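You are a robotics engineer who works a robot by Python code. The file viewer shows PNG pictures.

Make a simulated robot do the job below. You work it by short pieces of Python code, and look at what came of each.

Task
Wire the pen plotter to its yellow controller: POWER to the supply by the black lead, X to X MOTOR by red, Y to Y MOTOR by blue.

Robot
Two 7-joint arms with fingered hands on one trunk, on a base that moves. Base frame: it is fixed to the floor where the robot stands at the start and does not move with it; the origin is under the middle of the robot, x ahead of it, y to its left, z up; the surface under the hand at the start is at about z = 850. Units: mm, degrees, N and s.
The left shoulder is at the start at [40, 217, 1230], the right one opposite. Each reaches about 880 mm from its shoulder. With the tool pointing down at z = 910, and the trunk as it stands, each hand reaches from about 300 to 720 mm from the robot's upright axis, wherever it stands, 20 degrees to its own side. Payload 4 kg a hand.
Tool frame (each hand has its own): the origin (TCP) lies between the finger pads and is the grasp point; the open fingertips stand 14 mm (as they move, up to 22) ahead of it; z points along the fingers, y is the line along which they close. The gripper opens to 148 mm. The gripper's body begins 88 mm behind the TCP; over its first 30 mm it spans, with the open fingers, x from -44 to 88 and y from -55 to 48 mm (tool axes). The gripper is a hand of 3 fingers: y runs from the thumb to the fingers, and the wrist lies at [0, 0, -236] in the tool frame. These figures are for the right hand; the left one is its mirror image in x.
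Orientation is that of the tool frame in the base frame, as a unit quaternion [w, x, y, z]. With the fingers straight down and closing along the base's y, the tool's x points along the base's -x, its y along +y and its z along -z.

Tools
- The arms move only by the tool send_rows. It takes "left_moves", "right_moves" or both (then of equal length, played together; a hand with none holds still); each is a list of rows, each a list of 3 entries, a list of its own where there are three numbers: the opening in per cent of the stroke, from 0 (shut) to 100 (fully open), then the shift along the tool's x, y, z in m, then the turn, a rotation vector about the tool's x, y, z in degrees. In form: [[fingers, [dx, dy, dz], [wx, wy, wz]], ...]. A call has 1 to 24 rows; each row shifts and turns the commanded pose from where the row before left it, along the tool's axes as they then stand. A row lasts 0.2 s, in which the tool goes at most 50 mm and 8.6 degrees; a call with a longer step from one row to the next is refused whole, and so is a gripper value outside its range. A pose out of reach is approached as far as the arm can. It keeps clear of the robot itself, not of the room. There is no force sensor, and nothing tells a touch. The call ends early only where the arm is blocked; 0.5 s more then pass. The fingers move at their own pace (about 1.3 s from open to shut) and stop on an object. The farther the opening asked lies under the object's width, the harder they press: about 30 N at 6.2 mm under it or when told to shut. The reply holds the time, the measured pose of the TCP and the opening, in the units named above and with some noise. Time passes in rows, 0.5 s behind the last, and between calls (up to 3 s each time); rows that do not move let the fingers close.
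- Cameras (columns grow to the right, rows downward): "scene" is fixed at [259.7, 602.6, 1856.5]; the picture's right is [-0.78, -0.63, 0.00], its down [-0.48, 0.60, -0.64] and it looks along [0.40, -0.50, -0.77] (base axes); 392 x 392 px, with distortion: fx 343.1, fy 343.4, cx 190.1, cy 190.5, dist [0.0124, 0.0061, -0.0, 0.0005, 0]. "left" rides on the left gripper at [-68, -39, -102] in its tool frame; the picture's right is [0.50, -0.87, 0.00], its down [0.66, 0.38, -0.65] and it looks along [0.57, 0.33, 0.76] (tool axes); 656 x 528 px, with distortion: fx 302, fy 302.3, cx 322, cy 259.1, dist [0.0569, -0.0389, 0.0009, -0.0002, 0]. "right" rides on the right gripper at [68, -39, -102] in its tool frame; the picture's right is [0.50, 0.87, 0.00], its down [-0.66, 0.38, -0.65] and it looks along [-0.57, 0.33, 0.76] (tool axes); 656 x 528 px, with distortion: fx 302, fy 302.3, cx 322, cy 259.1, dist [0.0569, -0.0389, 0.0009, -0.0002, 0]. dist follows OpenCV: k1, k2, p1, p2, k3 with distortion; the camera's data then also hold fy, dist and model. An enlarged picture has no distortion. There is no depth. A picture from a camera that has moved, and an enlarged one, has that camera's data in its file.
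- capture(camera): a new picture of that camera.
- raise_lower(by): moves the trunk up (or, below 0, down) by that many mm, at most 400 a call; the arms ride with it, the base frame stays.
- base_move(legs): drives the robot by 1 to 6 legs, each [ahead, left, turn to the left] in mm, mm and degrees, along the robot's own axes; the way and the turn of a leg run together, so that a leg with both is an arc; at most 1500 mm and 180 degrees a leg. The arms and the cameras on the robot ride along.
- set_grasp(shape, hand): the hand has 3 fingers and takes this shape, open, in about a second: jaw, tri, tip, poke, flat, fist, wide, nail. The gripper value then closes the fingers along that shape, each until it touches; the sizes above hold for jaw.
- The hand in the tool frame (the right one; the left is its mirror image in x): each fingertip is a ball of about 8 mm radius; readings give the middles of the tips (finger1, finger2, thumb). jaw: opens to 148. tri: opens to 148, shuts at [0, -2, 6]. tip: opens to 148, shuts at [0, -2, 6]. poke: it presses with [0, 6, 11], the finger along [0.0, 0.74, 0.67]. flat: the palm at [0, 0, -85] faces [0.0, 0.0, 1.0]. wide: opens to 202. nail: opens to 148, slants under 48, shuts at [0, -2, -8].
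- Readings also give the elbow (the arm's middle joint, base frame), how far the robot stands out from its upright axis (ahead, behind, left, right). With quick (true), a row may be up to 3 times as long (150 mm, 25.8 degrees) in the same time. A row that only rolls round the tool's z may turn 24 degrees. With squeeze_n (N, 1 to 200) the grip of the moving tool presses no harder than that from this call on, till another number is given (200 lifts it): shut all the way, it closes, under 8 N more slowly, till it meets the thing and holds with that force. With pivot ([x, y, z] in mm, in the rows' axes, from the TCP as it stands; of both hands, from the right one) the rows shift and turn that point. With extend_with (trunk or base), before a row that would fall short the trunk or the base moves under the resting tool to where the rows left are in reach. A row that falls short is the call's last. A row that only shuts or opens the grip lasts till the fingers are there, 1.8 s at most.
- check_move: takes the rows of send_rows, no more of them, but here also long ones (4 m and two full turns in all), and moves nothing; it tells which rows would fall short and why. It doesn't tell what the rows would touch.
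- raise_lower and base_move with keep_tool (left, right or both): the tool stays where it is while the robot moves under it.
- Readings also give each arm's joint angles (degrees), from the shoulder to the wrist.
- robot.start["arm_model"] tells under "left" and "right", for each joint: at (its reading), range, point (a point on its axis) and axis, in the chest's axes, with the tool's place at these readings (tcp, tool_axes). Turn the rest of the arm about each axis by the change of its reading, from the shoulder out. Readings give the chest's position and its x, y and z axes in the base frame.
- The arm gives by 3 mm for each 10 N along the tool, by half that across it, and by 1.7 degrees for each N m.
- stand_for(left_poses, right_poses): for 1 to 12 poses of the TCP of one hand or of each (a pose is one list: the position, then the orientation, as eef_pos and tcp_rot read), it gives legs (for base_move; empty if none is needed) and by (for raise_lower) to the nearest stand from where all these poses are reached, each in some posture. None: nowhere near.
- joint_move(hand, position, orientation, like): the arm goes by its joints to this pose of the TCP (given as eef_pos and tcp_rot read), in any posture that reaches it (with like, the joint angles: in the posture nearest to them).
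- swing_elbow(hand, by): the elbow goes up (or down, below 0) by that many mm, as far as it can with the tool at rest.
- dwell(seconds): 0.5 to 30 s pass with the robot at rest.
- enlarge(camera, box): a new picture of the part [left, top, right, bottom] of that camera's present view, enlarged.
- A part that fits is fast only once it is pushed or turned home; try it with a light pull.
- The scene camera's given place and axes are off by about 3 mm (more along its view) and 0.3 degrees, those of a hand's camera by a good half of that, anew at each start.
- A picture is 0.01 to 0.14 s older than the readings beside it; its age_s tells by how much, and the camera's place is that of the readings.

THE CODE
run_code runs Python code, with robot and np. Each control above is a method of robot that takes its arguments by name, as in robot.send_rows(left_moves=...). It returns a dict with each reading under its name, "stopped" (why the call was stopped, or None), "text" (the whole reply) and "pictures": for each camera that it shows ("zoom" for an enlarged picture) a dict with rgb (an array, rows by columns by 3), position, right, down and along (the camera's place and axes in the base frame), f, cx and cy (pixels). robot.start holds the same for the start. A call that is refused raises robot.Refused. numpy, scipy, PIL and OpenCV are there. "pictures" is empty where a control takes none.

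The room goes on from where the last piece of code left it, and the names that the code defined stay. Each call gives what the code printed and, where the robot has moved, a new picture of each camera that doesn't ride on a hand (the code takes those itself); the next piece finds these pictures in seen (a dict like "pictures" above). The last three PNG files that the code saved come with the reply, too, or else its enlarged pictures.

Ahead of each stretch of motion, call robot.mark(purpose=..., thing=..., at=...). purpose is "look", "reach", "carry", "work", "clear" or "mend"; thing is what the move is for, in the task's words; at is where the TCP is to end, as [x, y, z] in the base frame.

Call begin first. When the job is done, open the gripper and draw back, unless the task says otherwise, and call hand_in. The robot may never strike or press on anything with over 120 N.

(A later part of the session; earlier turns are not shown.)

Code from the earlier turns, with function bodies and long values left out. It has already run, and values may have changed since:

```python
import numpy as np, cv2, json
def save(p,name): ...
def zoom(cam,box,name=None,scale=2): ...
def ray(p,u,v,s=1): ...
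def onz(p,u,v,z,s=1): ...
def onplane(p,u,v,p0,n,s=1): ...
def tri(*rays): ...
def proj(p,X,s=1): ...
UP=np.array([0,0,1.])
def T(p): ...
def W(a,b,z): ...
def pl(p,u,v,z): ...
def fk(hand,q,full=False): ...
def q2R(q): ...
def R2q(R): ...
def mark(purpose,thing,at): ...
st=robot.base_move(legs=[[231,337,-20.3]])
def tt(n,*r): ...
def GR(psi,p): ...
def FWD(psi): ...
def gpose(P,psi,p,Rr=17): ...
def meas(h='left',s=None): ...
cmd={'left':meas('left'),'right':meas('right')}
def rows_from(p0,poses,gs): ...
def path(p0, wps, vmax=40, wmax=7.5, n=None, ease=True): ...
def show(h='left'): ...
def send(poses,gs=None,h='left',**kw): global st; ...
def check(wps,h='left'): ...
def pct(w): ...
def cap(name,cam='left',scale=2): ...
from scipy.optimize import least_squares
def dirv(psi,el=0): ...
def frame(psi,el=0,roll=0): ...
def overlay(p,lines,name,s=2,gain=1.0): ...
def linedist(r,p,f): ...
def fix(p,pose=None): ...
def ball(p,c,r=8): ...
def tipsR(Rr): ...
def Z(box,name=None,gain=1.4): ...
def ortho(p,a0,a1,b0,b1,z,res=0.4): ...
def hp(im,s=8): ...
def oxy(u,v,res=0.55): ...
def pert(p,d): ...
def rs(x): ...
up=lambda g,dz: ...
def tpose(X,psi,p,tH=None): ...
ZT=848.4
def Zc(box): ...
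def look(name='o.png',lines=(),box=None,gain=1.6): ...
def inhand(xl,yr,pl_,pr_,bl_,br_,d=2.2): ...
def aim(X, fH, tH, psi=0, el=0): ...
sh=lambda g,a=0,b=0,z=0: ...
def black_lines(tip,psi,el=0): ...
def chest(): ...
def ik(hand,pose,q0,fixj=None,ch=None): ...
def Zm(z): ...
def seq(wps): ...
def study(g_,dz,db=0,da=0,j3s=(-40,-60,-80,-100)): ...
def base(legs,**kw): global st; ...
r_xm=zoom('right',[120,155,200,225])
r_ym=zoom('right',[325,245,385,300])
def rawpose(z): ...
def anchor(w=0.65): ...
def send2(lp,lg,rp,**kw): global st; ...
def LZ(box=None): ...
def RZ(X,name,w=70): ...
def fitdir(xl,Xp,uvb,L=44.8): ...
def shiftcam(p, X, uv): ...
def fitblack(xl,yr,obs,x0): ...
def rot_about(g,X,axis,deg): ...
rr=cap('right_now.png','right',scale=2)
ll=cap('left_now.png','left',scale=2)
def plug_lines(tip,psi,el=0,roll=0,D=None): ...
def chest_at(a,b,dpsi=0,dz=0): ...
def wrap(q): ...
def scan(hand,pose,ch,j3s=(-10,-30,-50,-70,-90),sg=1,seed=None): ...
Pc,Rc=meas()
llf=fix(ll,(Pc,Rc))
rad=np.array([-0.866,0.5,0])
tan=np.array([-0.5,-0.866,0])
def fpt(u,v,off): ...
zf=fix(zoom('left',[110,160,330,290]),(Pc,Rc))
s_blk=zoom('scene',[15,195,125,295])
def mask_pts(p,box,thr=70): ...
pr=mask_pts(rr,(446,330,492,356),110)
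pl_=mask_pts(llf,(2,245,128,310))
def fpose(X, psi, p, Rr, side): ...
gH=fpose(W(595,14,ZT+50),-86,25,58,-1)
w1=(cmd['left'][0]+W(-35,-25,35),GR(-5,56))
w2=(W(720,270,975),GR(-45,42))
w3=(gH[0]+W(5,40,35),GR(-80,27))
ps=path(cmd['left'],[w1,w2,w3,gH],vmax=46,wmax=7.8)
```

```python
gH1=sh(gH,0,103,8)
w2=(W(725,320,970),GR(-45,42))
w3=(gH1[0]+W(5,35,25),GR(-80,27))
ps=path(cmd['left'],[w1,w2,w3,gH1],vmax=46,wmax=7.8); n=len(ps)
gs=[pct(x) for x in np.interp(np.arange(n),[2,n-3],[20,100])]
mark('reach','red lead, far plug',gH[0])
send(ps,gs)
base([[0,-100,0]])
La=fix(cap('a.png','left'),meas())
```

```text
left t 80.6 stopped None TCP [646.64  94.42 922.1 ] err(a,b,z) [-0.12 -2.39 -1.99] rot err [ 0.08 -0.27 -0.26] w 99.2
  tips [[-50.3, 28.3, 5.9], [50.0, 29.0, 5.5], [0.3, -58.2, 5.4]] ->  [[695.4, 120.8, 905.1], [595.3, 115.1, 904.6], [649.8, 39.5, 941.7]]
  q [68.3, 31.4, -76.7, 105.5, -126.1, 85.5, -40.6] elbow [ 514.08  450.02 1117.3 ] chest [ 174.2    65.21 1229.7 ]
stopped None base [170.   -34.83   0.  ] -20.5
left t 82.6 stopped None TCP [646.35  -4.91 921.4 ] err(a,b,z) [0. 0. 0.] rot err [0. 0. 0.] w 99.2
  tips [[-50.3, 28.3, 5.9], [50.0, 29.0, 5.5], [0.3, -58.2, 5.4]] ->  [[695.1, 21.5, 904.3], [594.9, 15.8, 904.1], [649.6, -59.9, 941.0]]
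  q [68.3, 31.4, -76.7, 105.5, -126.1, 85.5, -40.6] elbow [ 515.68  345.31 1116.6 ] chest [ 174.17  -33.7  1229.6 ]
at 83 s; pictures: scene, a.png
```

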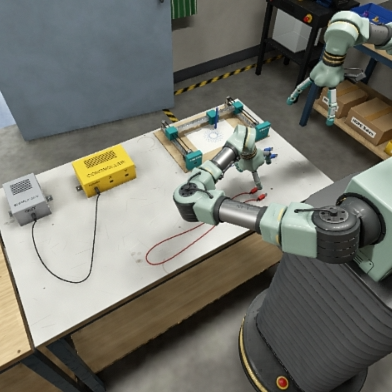

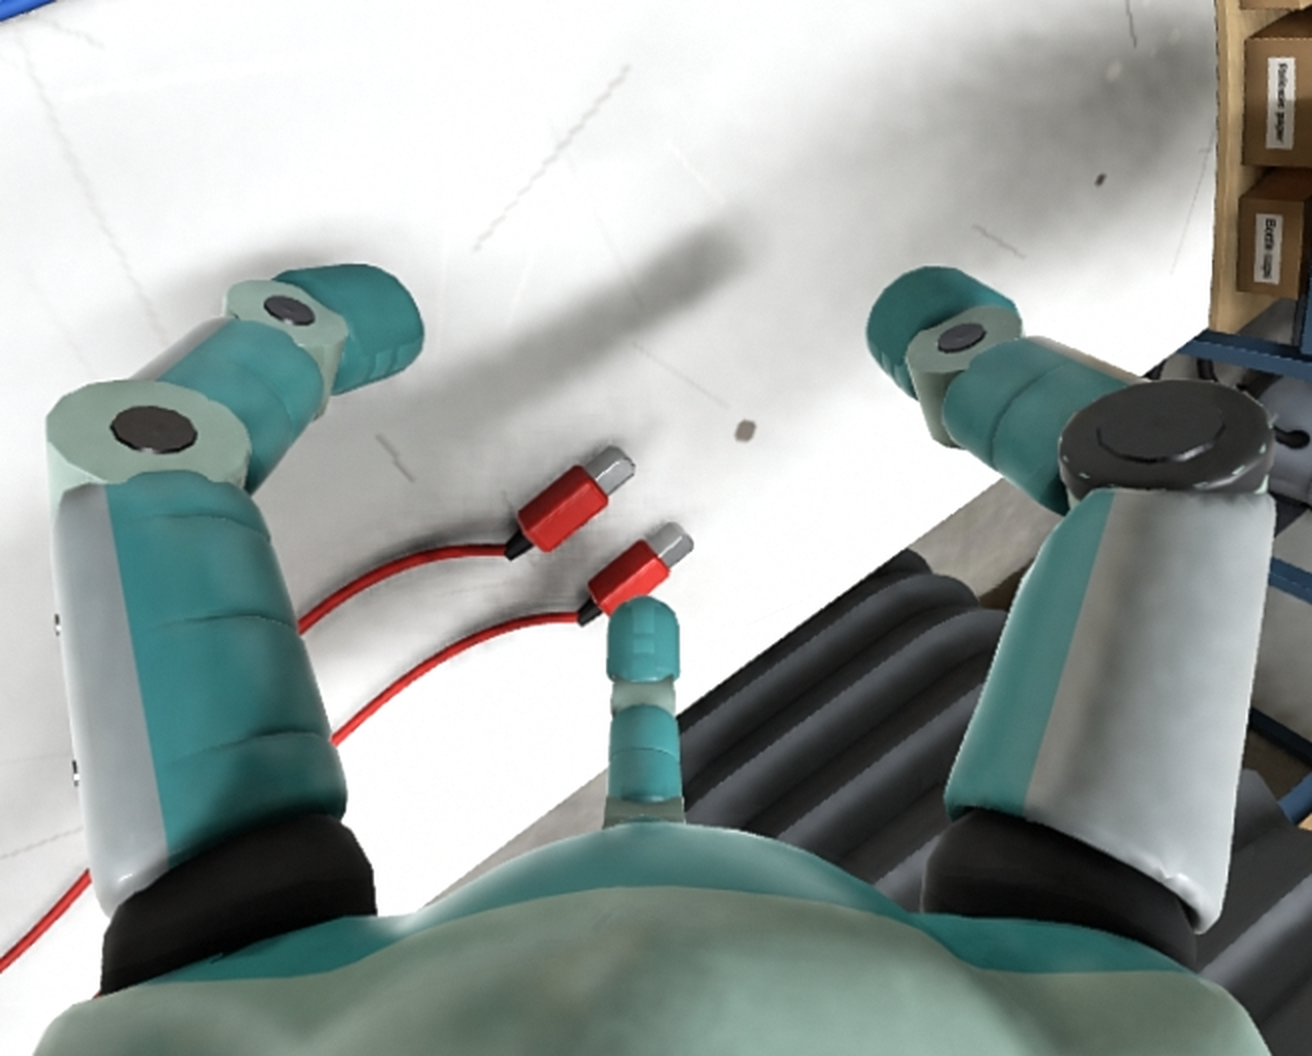

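```python
x30=LZ([235,210,365,330])
tn=W(576.3,-18,ZT+8); tf=W(616,-13.5,ZT+8)
overlay(x30,plug_lines(tn,-85.5,0,90)+plug_lines(tf,-86,0,90),'a.png')
y30=RZ(W(600,10,860),'b.png',w=70)
Rfull=cap('c.png','right')
```

```text
at 83 s; pictures: a.png, b.png, c.png
```

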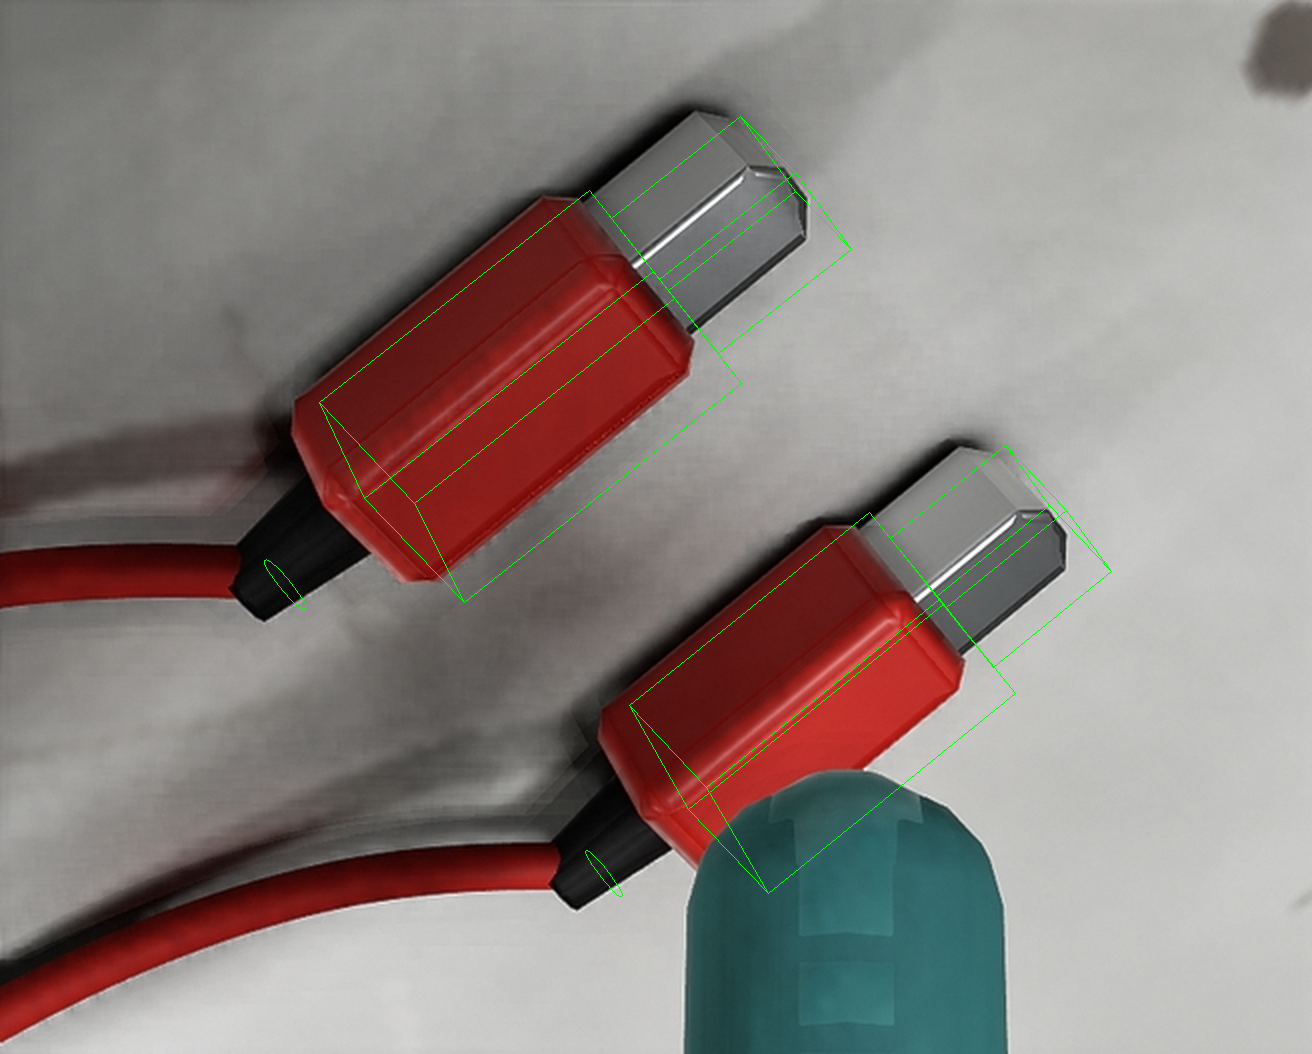

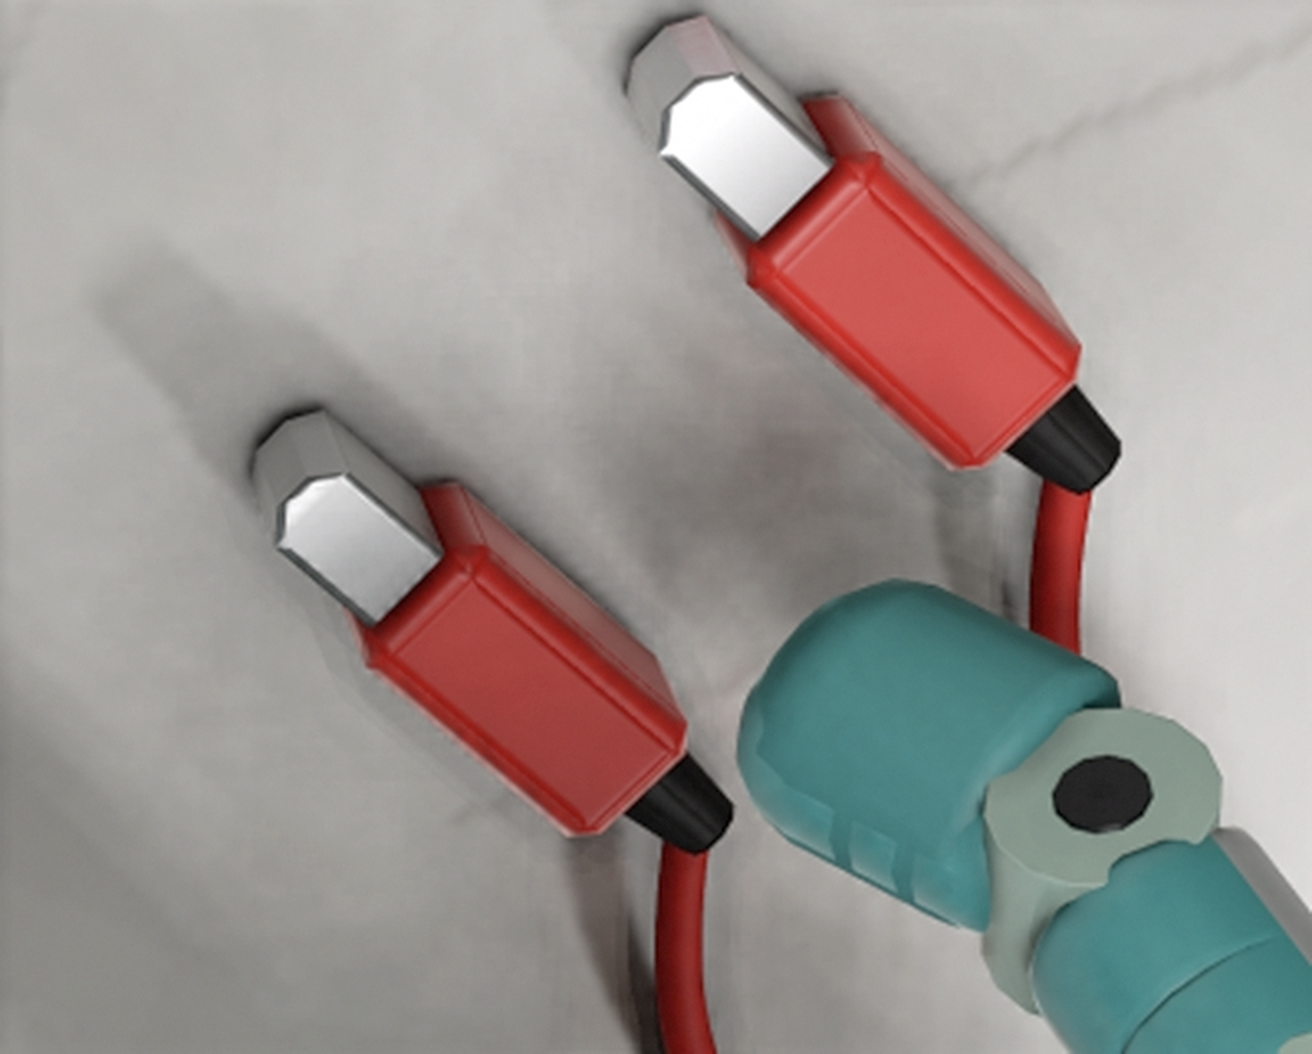

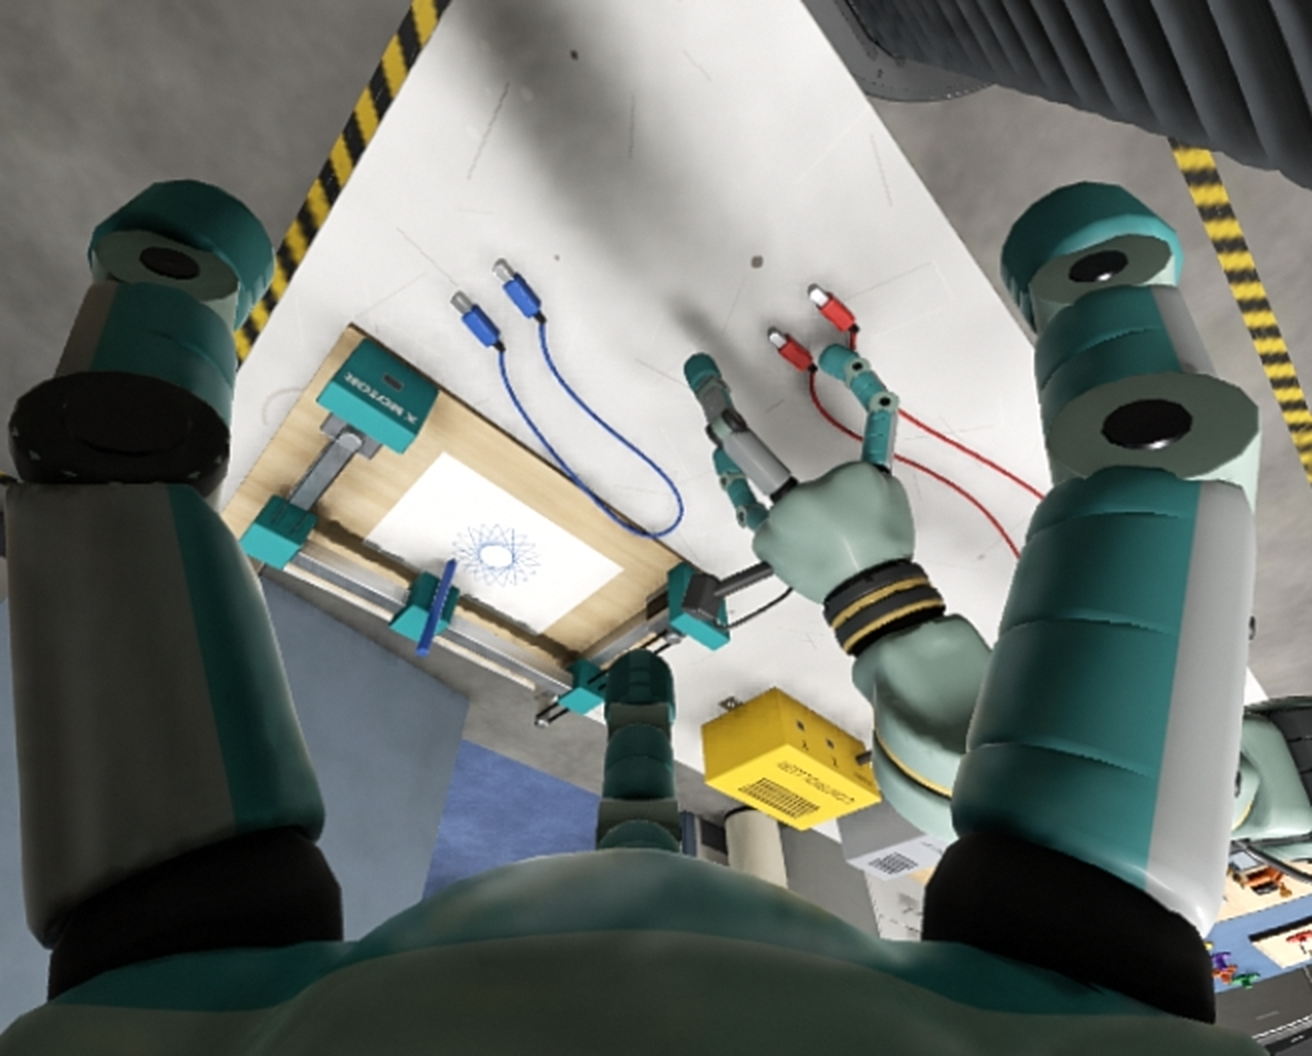

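```python
print('left: far boot',T(onz(x30,250,597,ZT+8,2)),'tip',T(onz(x30,793,188,ZT+13.5,2)),'| near boot',T(onz(x30,566,893,ZT+8,2)),'tip',T(onz(x30,1056,526,ZT+13.5,2)))
print('right: far boot',T(onz(y30,715,833,ZT+8,2)),'tip',T(onz(y30,298,492,ZT+13.5,2)),'| near boot',T(onz(y30,1101,470,ZT+8,2)),'tip',T(onz(y30,684,97,ZT+13.5,2)))
tt('far boot',ray(x30,250,597,2),ray(y30,715,833,2)); tt('far tip',ray(x30,793,188,2),ray(y30,298,492,2))
P,R=meas(); tipR=P+R@np.array(st['left_fingertips'][1])
overlay(y30,[ball(y30,tipR,8),ball(y30,tipR,10),tipR],'b.png',gain=1.3)
tt('distal joint',ray(y30,1102,793,2),ray(y30,1102,793,2)) if 0 else None
radR=R@np.array([0.866,0.5,0]); tanR=R@np.array([0.5,-0.866,0])
X=onplane(y30,1102,793,P+tanR*9.5,tanR,2); print('knuckle rad,z',(X-P)@radR,(X-P)@R[:,2])
```

```text
left: far boot [613.36  38.95 856.4 ] tip [618.67 -11.01 861.9 ] | near boot [573.03  35.27 856.4 ] tip [579.11 -14.85 861.9 ]
right: far boot [612.91  36.85 856.4 ] tip [617.49 -14.4  861.9 ] | near boot [572.84  32.9  856.4 ] tip [577.82 -18.15 861.9 ]
far boot [612.89  38.61 854.7 ] [0.75, 0.75]
far tip [617.52 -12.05 858.61] [0.93, 0.93]
knuckle rad,z 66.54636485408314 -9.357136852722524
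at 83 s; pictures: b.png
```

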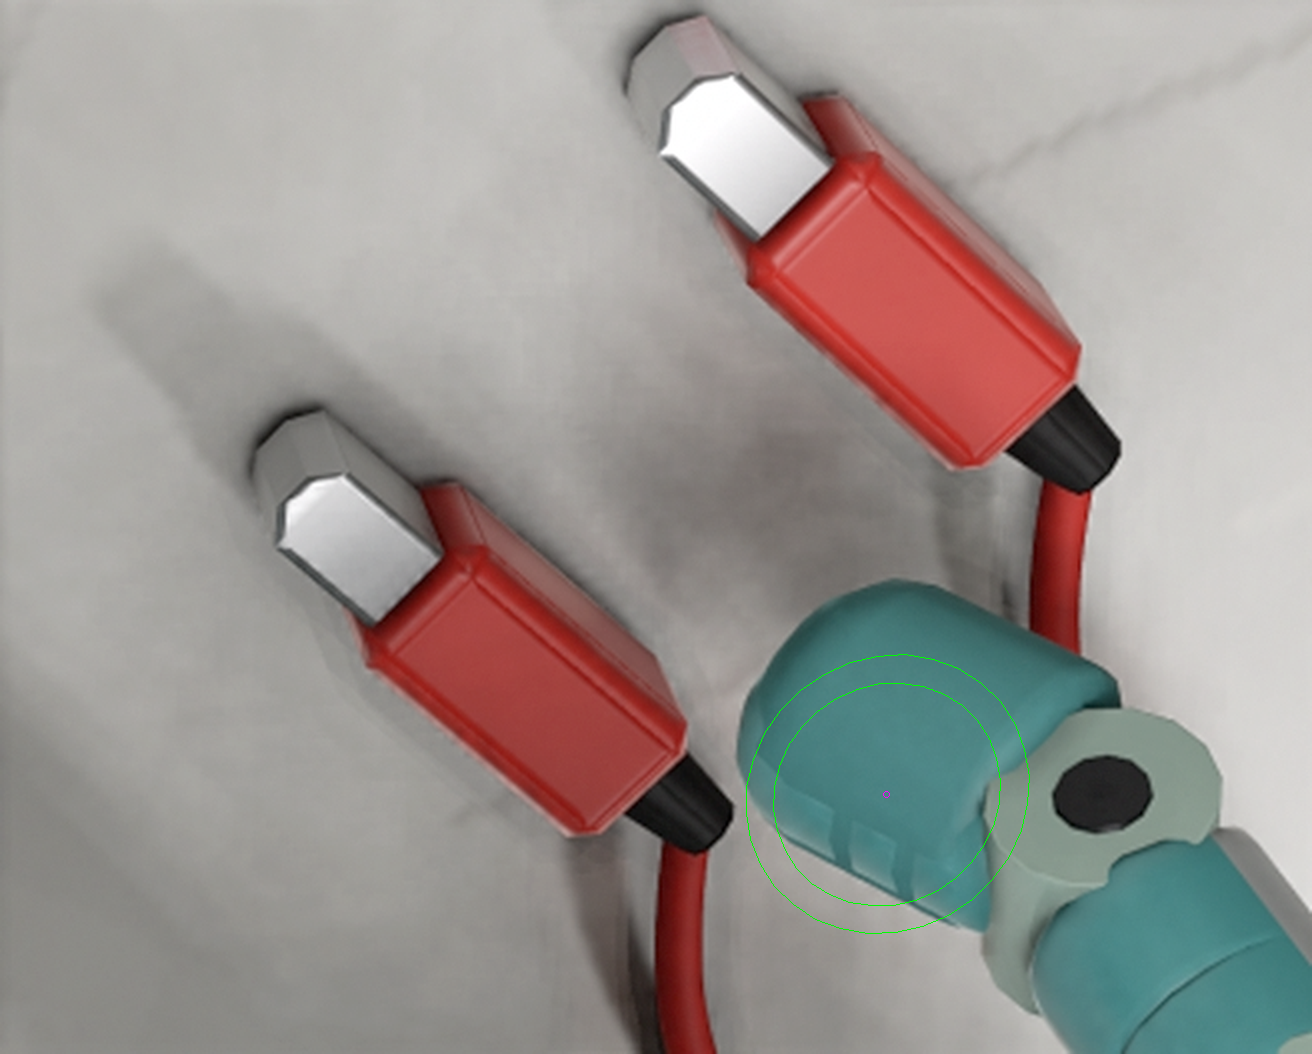

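```python
ps=[];gs=[]
for z_,a_ in [(897,596),(883,597.5),(870,598),(863.5,598.5)]:
    ps.append(fpose(W(a_,14,z_),-86,25,58,-1)); gs.append(pct(100))
for t_ in [0.1,0.28,0.48,0.68,0.87,1.0]:
    Rr_=58-33*t_; ps.append(fpose(W(598.5,14,862.5)+36*t_*FWD(4),-86,25,Rr_,-1)); gs.append(pct(2*(Rr_-8)))
mark('work','red lead, far plug',ps[-1][0])
send(ps,gs)
x31=LZ([225,165,385,305]); overlay(x31,[],'a.png',gain=1.2)
y31=RZ(W(630,15,860),'b.png',w=90)
```

```text
left t 86.2 stopped None TCP [656.47   8.03 873.8 ] err(a,b,z) [-0.15 -1.22  0.58] rot err [ 0.07 -0.12  0.42] w 34.2
  tips [[-18.4, 10.4, 4.5], [18.0, 9.3, 4.4], [-0.4, -22.8, 5.6]] ->  [[674.3, 17.0, 865.4], [638.0, 13.2, 865.9], [658.6, -14.9, 878.3]]
  q [63.8, 32.2, -77.9, 100.5, -126.4, 80.4, -44.4] elbow [ 504.93  349.53 1092.7 ] chest [ 174.51  -35.18 1230.8 ]
at 86 s; pictures: scene, a.png, b.png
```

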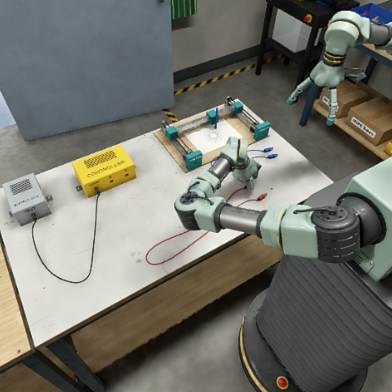

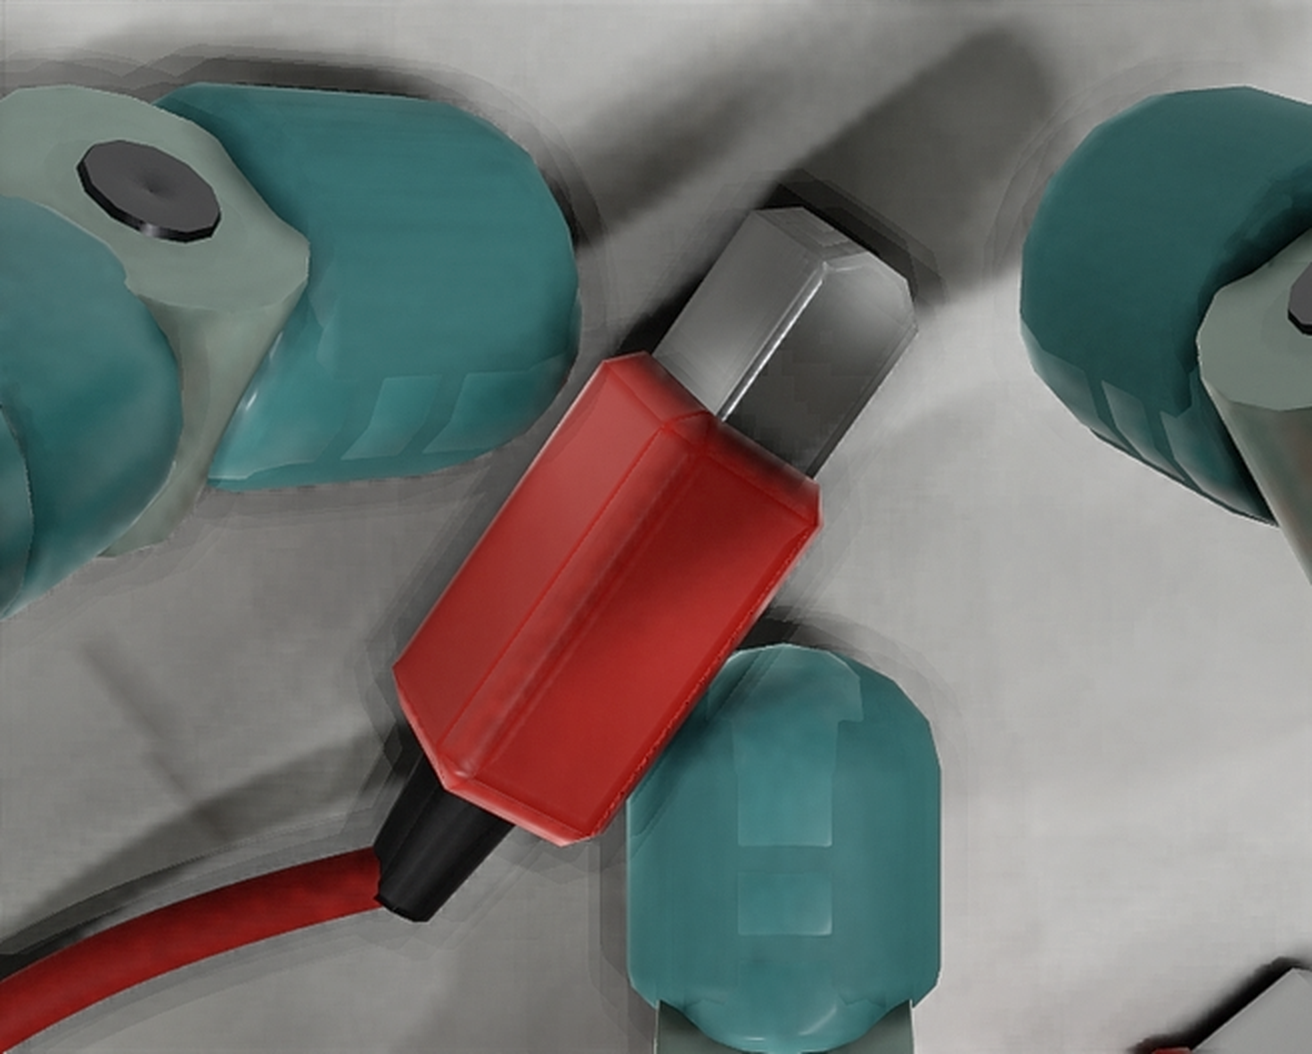

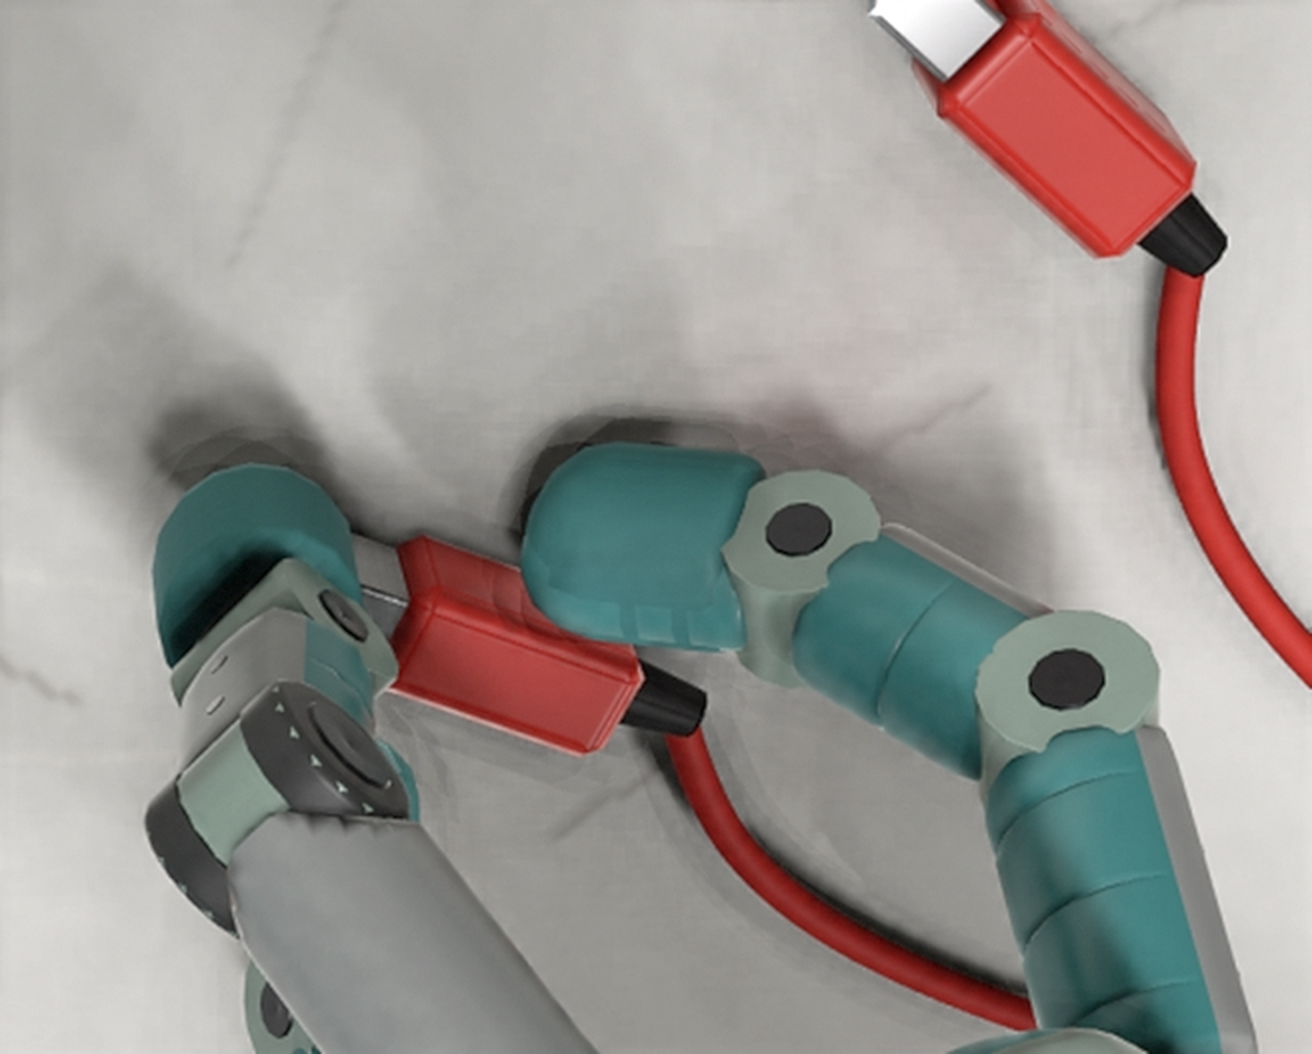

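```python
def reread():
    global st
    r=robot.capture(camera='left'); 
    if 'left_eef_pos' in r: st=r
    show(); return r
r=reread()
print(r.keys())
b1=onz(x31,403,908,ZT+8,2); t1=onz(x31,885,275,ZT+13.5,2); d=T(t1-b1); print(T(b1),T(t1),np.hypot(*d[:2]),np.degrees(np.arctan2(d[1],d[0])))
print(T(onz(y31,700,711,ZT+8,2)))
for uv in [(455,778),(578,838),(705,432),(818,515)]: print(T(onz(x31,*uv,ZT+15.5,2)))
```

```text
left t 86.2 stopped None TCP [656.47   8.03 873.8 ] err(a,b,z) [-0.15 -1.22  0.58] rot err [ 0.07 -0.12  0.42] w 34.2
  tips [[-18.4, 10.4, 4.5], [18.0, 9.3, 4.4], [-0.4, -22.8, 5.6]] ->  [[674.3, 17.0, 865.4], [638.0, 13.2, 865.9], [658.6, -14.9, 878.3]]
  q [63.8, 32.2, -77.9, 100.5, -126.4, 80.4, -44.4] elbow [ 504.93  349.53 1092.7 ] chest [ 174.51  -35.18 1230.8 ]
dict_keys(['stopped', 'text', 'taken', 'pictures'])
[641.41  38.47 856.4 ] [662.54  -7.81 861.9 ] 50.87185159239911 -65.46825717286067
[641.4   37.04 856.4 ]
[651.84  30.11 863.9 ]
[643.21  26.29 863.9 ]
[661.66   6.44 863.9 ]
[652.7   3.1 863.9]
at 86 s; pictures: none, as the robot has not moved
```

```python
def knuckle(z,u,v):
    P,R=z['cmd']; X=onplane(z,u,v,P+R@(tan*9),R@tan,2); x=R.T@(X-P); return np.array([x@rad,x[2]]).round(1)
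print(knuckle(x31,150,190), knuckle(zf,833,355))
x31b=LZ([225,165,385,305]); P,R=x31b['cmd']
overlay(x31b,[ball(x31b,P+R@np.array(t_),10) for t_ in st['left_fingertips']]+plug_lines(W(662.5,-7.8,ZT+8),-65.5,0,90),'a.png',gain=1.2)
```

```text
[38.9 -6.7] [34.1 -6.8]
at 86 s; pictures: a.png
```

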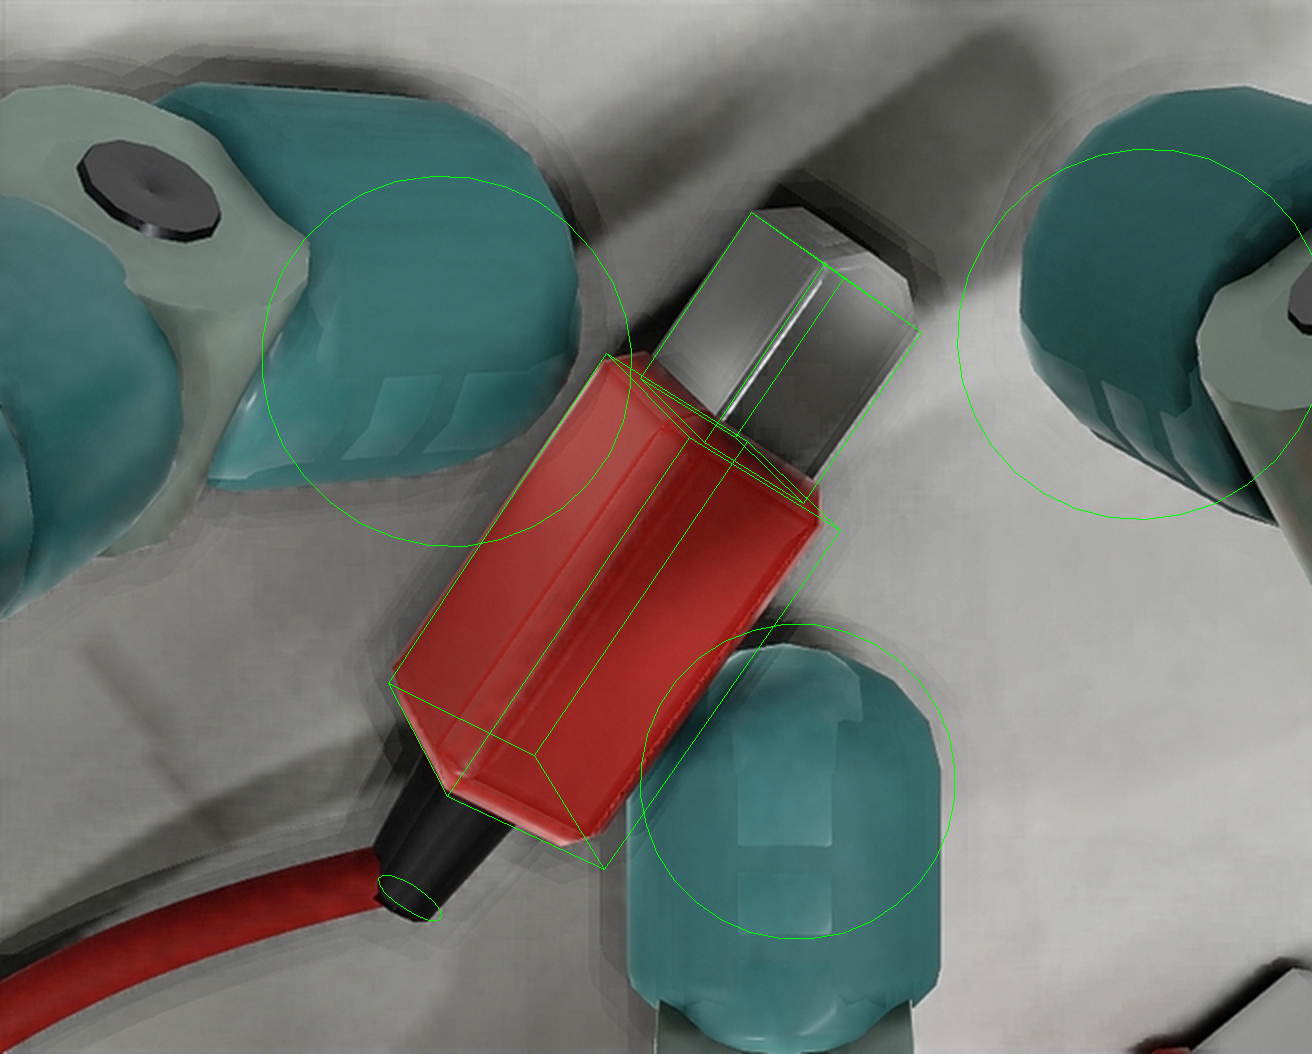

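```python
def topple_rows(C,psi,p=25,Rr=24,prof=((15,16.5),(11,19.5),(6.5,22.3),(1.5,24.3),(-4,25.3),(-10,25.3))):
    l=np.cross(UP,FWD(psi)); C=np.array([C[0],C[1],ZT])
    return [fpose(C+l*x+UP*h,psi,p,Rr,1) for x,h in prof]
Cb=W(651.3,16.8,0)
tr=topple_rows(Cb,-65.5)
pre=path(cmd['left'],[tr[0]],vmax=10,wmax=7,ease=False)
ps=pre+tr[1:]
mark('work','red lead, far plug',ps[-1][0])
send(ps)
x32=LZ([225,165,385,305]); overlay(x32,[],'a.png',gain=1.2)
y32=RZ(W(630,30,860),'b.png',w=110)
```

```text
left t 88.5 stopped None TCP [627.24  -3.16 883.3 ] err(a,b,z) [ 0.49  0.4  -0.91] rot err [-0.07 -0.37  0.31] w 34.4
  tips [[-22.5, 12.0, 5.5], [21.1, 12.3, 6.1], [0.7, -24.6, 5.9]] ->  [[644.1, 14.0, 873.3], [604.6, -4.2, 872.4], [637.0, -25.9, 888.4]]
  q [60.6, 32.7, -76.9, 115.1, -145.0, 85.8, -11.4] elbow [ 494.94  353.17 1077.8 ] chest [ 174.23  -35.28 1230.8 ]
at 88 s; pictures: scene, a.png, b.png
```

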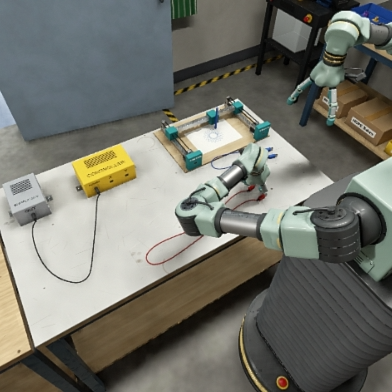

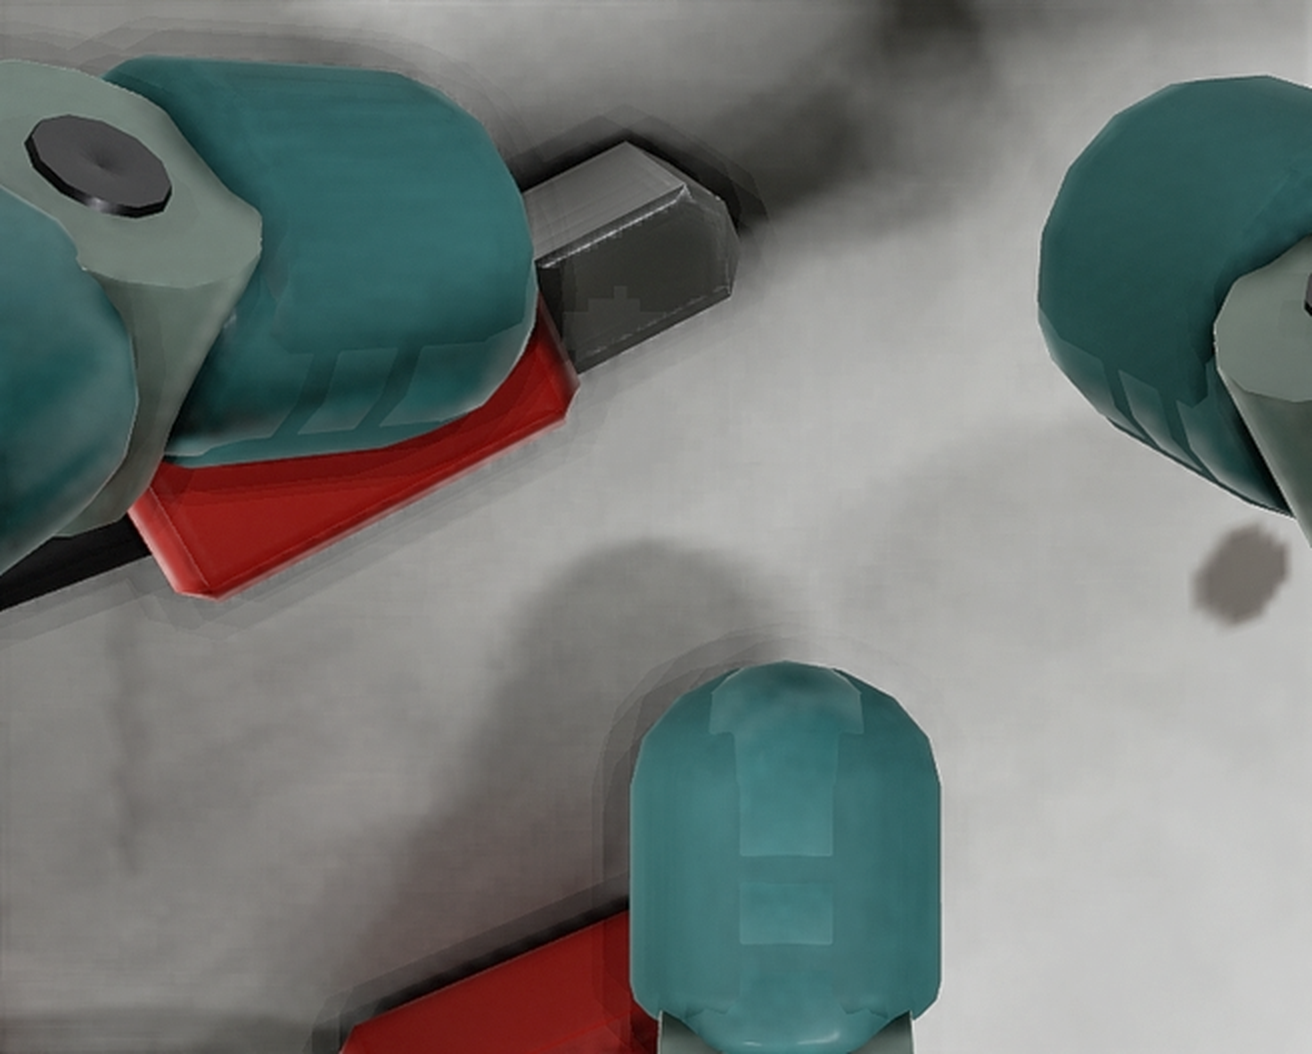

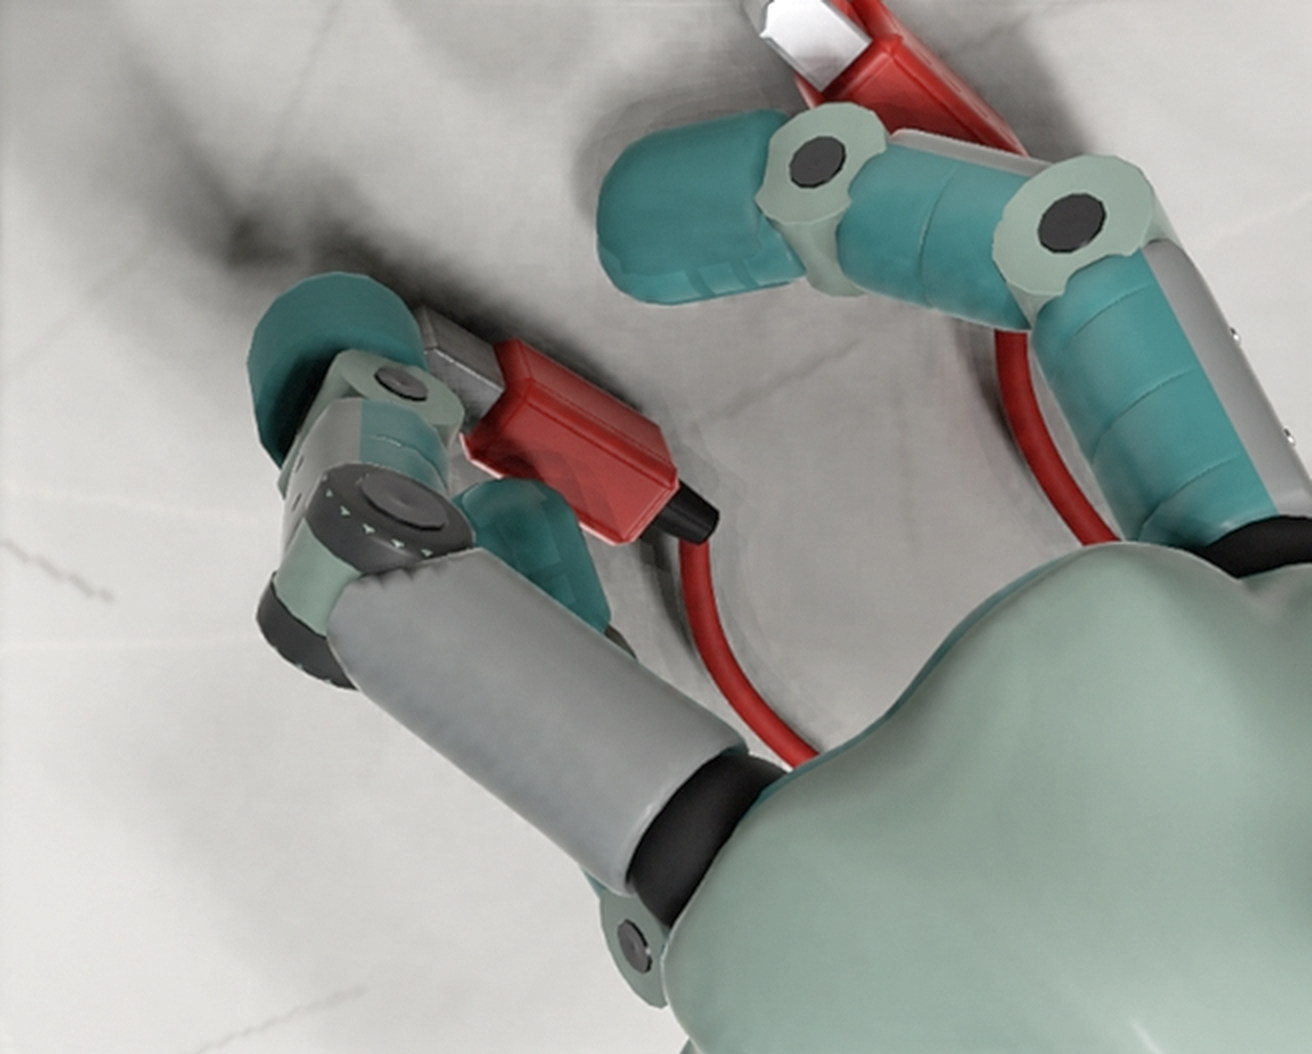

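```python
def mp(x,s,y,z_):
    f,l,u=frame(x[3],x[4],x[5]); return W(*x[:3])-s*f+y*l+z_*u
# in these fits roll=0 means standing on edge (y across the 8 mm, z along the 12 mm); + roll tips the top to the right
def fitplug(obs,x0,prior=(5,5,3,20,5,60),dims=None):
    def f(x):
        r=[]
        for p,uv,m in obs: r+=list((proj(p,mp(x,*m),2)[0]-np.array(uv))/3.)
        return np.r_[r,(x-np.array(x0))/np.array(prior)]
    so=least_squares(f,np.array(x0,float)); print('fit',so.x.round(1),'res px',(so.fun[:-6]*3).round(0)); return so.x
ob=[(x31,(828,262),(2,3.8,5.8)),(x31,(917,325),(2,-3.8,5.8)),(x31,(752,212),(2,3.8,-5.8)),(x31,(722,420),(14,3.8,5.8)),(x31,(817,476),(14,-3.8,5.8)),(x31,(403,908),(50,0,0))]
fitplug(ob,[662.5,-7.8,ZT+8,-65,0,0])
ob=[(x32,(685,188),(2,3.8,5.8)),(x32,(730,292),(2,-3.8,5.8)),(x32,(628,143),(2,3.8,-5.8)),(x32,(540,265),(14,3.8,5.8)),(x32,(580,370),(14,-3.8,5.8)),(x32,(213,592),(39.3,-5.3,7.3))]
xf_=fitplug(ob,[645,-12,ZT+8,-75,0,0])
print(T(onz(y32,710,529,ZT+8,2)))
overlay(y32,plug_lines(W(*xf_[:3]),xf_[3],xf_[4],xf_[5]+90),'b.png',gain=1.3)
```

```text
fit [662.4  -8.5 855.2 -68.2  -5.7   1.8] res px [ 6. -9.  3. -4. -3.  3. -2.  3. -8. 10.  3. -3.]
fit [639.  -11.9 853.5 -79.7  -4.9   1.5] res px [ 14.  -4.   4.   0.  -3.   1. -11.   1. -10.   5.   6.  -3.]
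[626.22  36.28 856.4 ]
at 88 s; pictures: b.png
```

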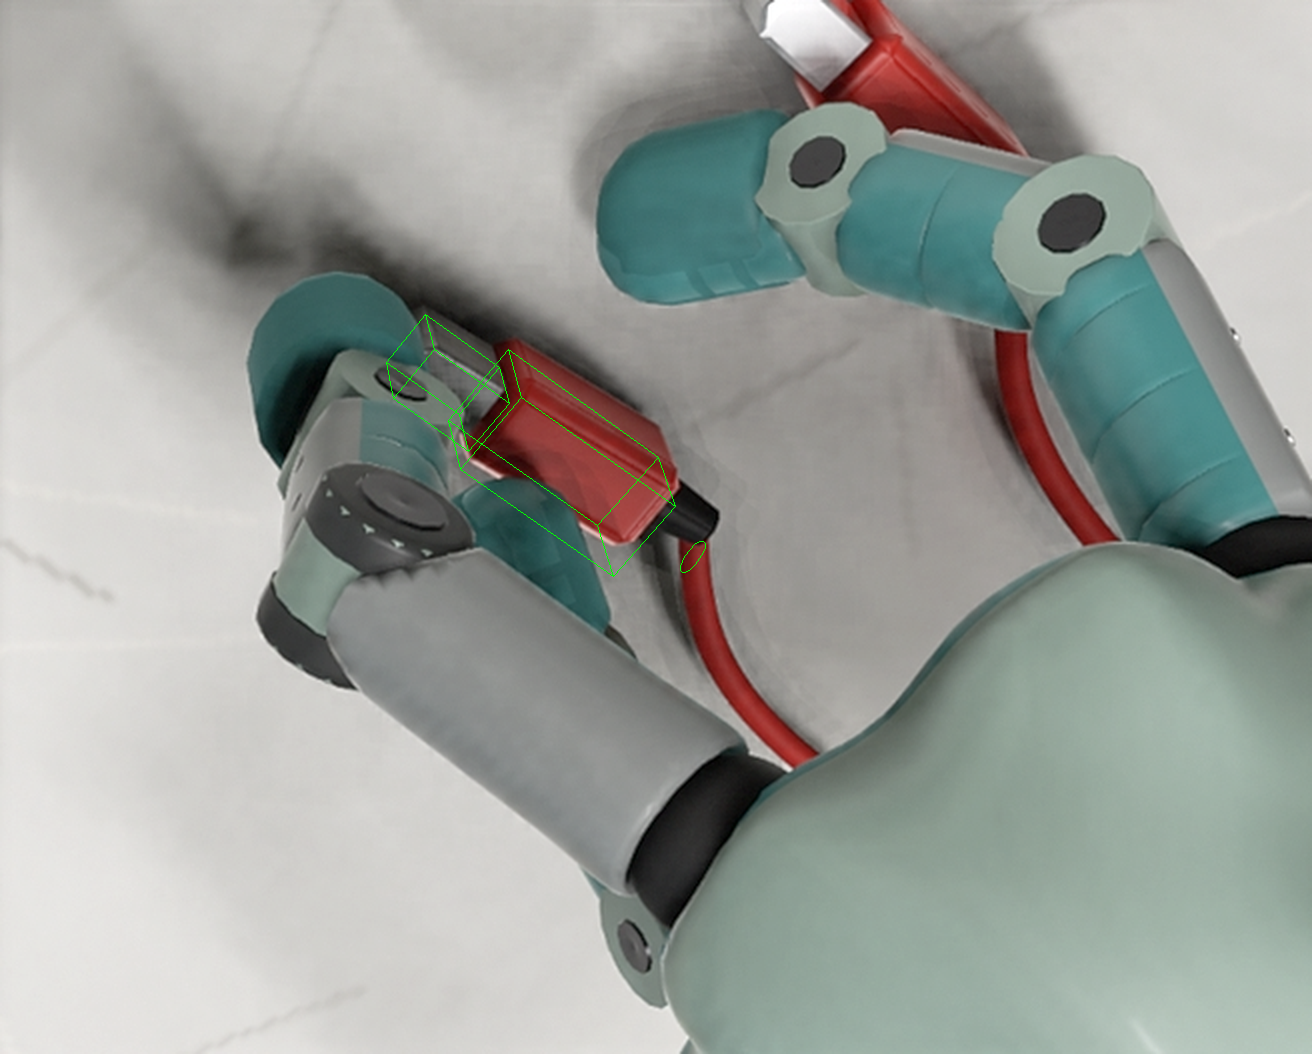

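```python
psi=-74.6; l=np.cross(UP,FWD(psi)); C=W(632.8,14.5,ZT)-3*FWD(psi)
prof=[(-24,24.5),(-15,23.5),(-7,23.5),(0,23.5),(5,24.5),(9,29),(14,31),(17,31)]
ps=[fpose(C+l*x+UP*h+FWD(psi)*fo,ps_,25,24.7,-1) for (x,h),ps_,fo in zip(prof,[-69,-73]+[psi]*6,[7,2,0,0,0,0,1,2])]
mark('mend','red lead, far plug',ps[-1][0])
send(ps)
x33=LZ([245,185,405,325]); overlay(x33,[],'a.png',gain=1.2)
y33=RZ(W(640,30,860),'b.png',w=110)
```

```text
left t 90.5 stopped None TCP [671.91  16.44 888.6 ] err(a,b,z) [ 0.07 -0.87 -1.46] rot err [0.01 0.02 0.3 ] w 34.4
  tips [[-22.5, 12.0, 5.5], [21.1, 12.3, 6.1], [0.7, -24.6, 5.9]] ->  [[691.3, 30.8, 878.5], [649.3, 19.0, 877.9], [677.9, -7.6, 893.6]]
  q [64.4, 33.4, -76.3, 102.9, -130.8, 81.5, -31.8] elbow [ 502.81  355.24 1096.6 ] chest [ 174.51  -35.18 1230.8 ]
at 91 s; pictures: scene, a.png, b.png
```

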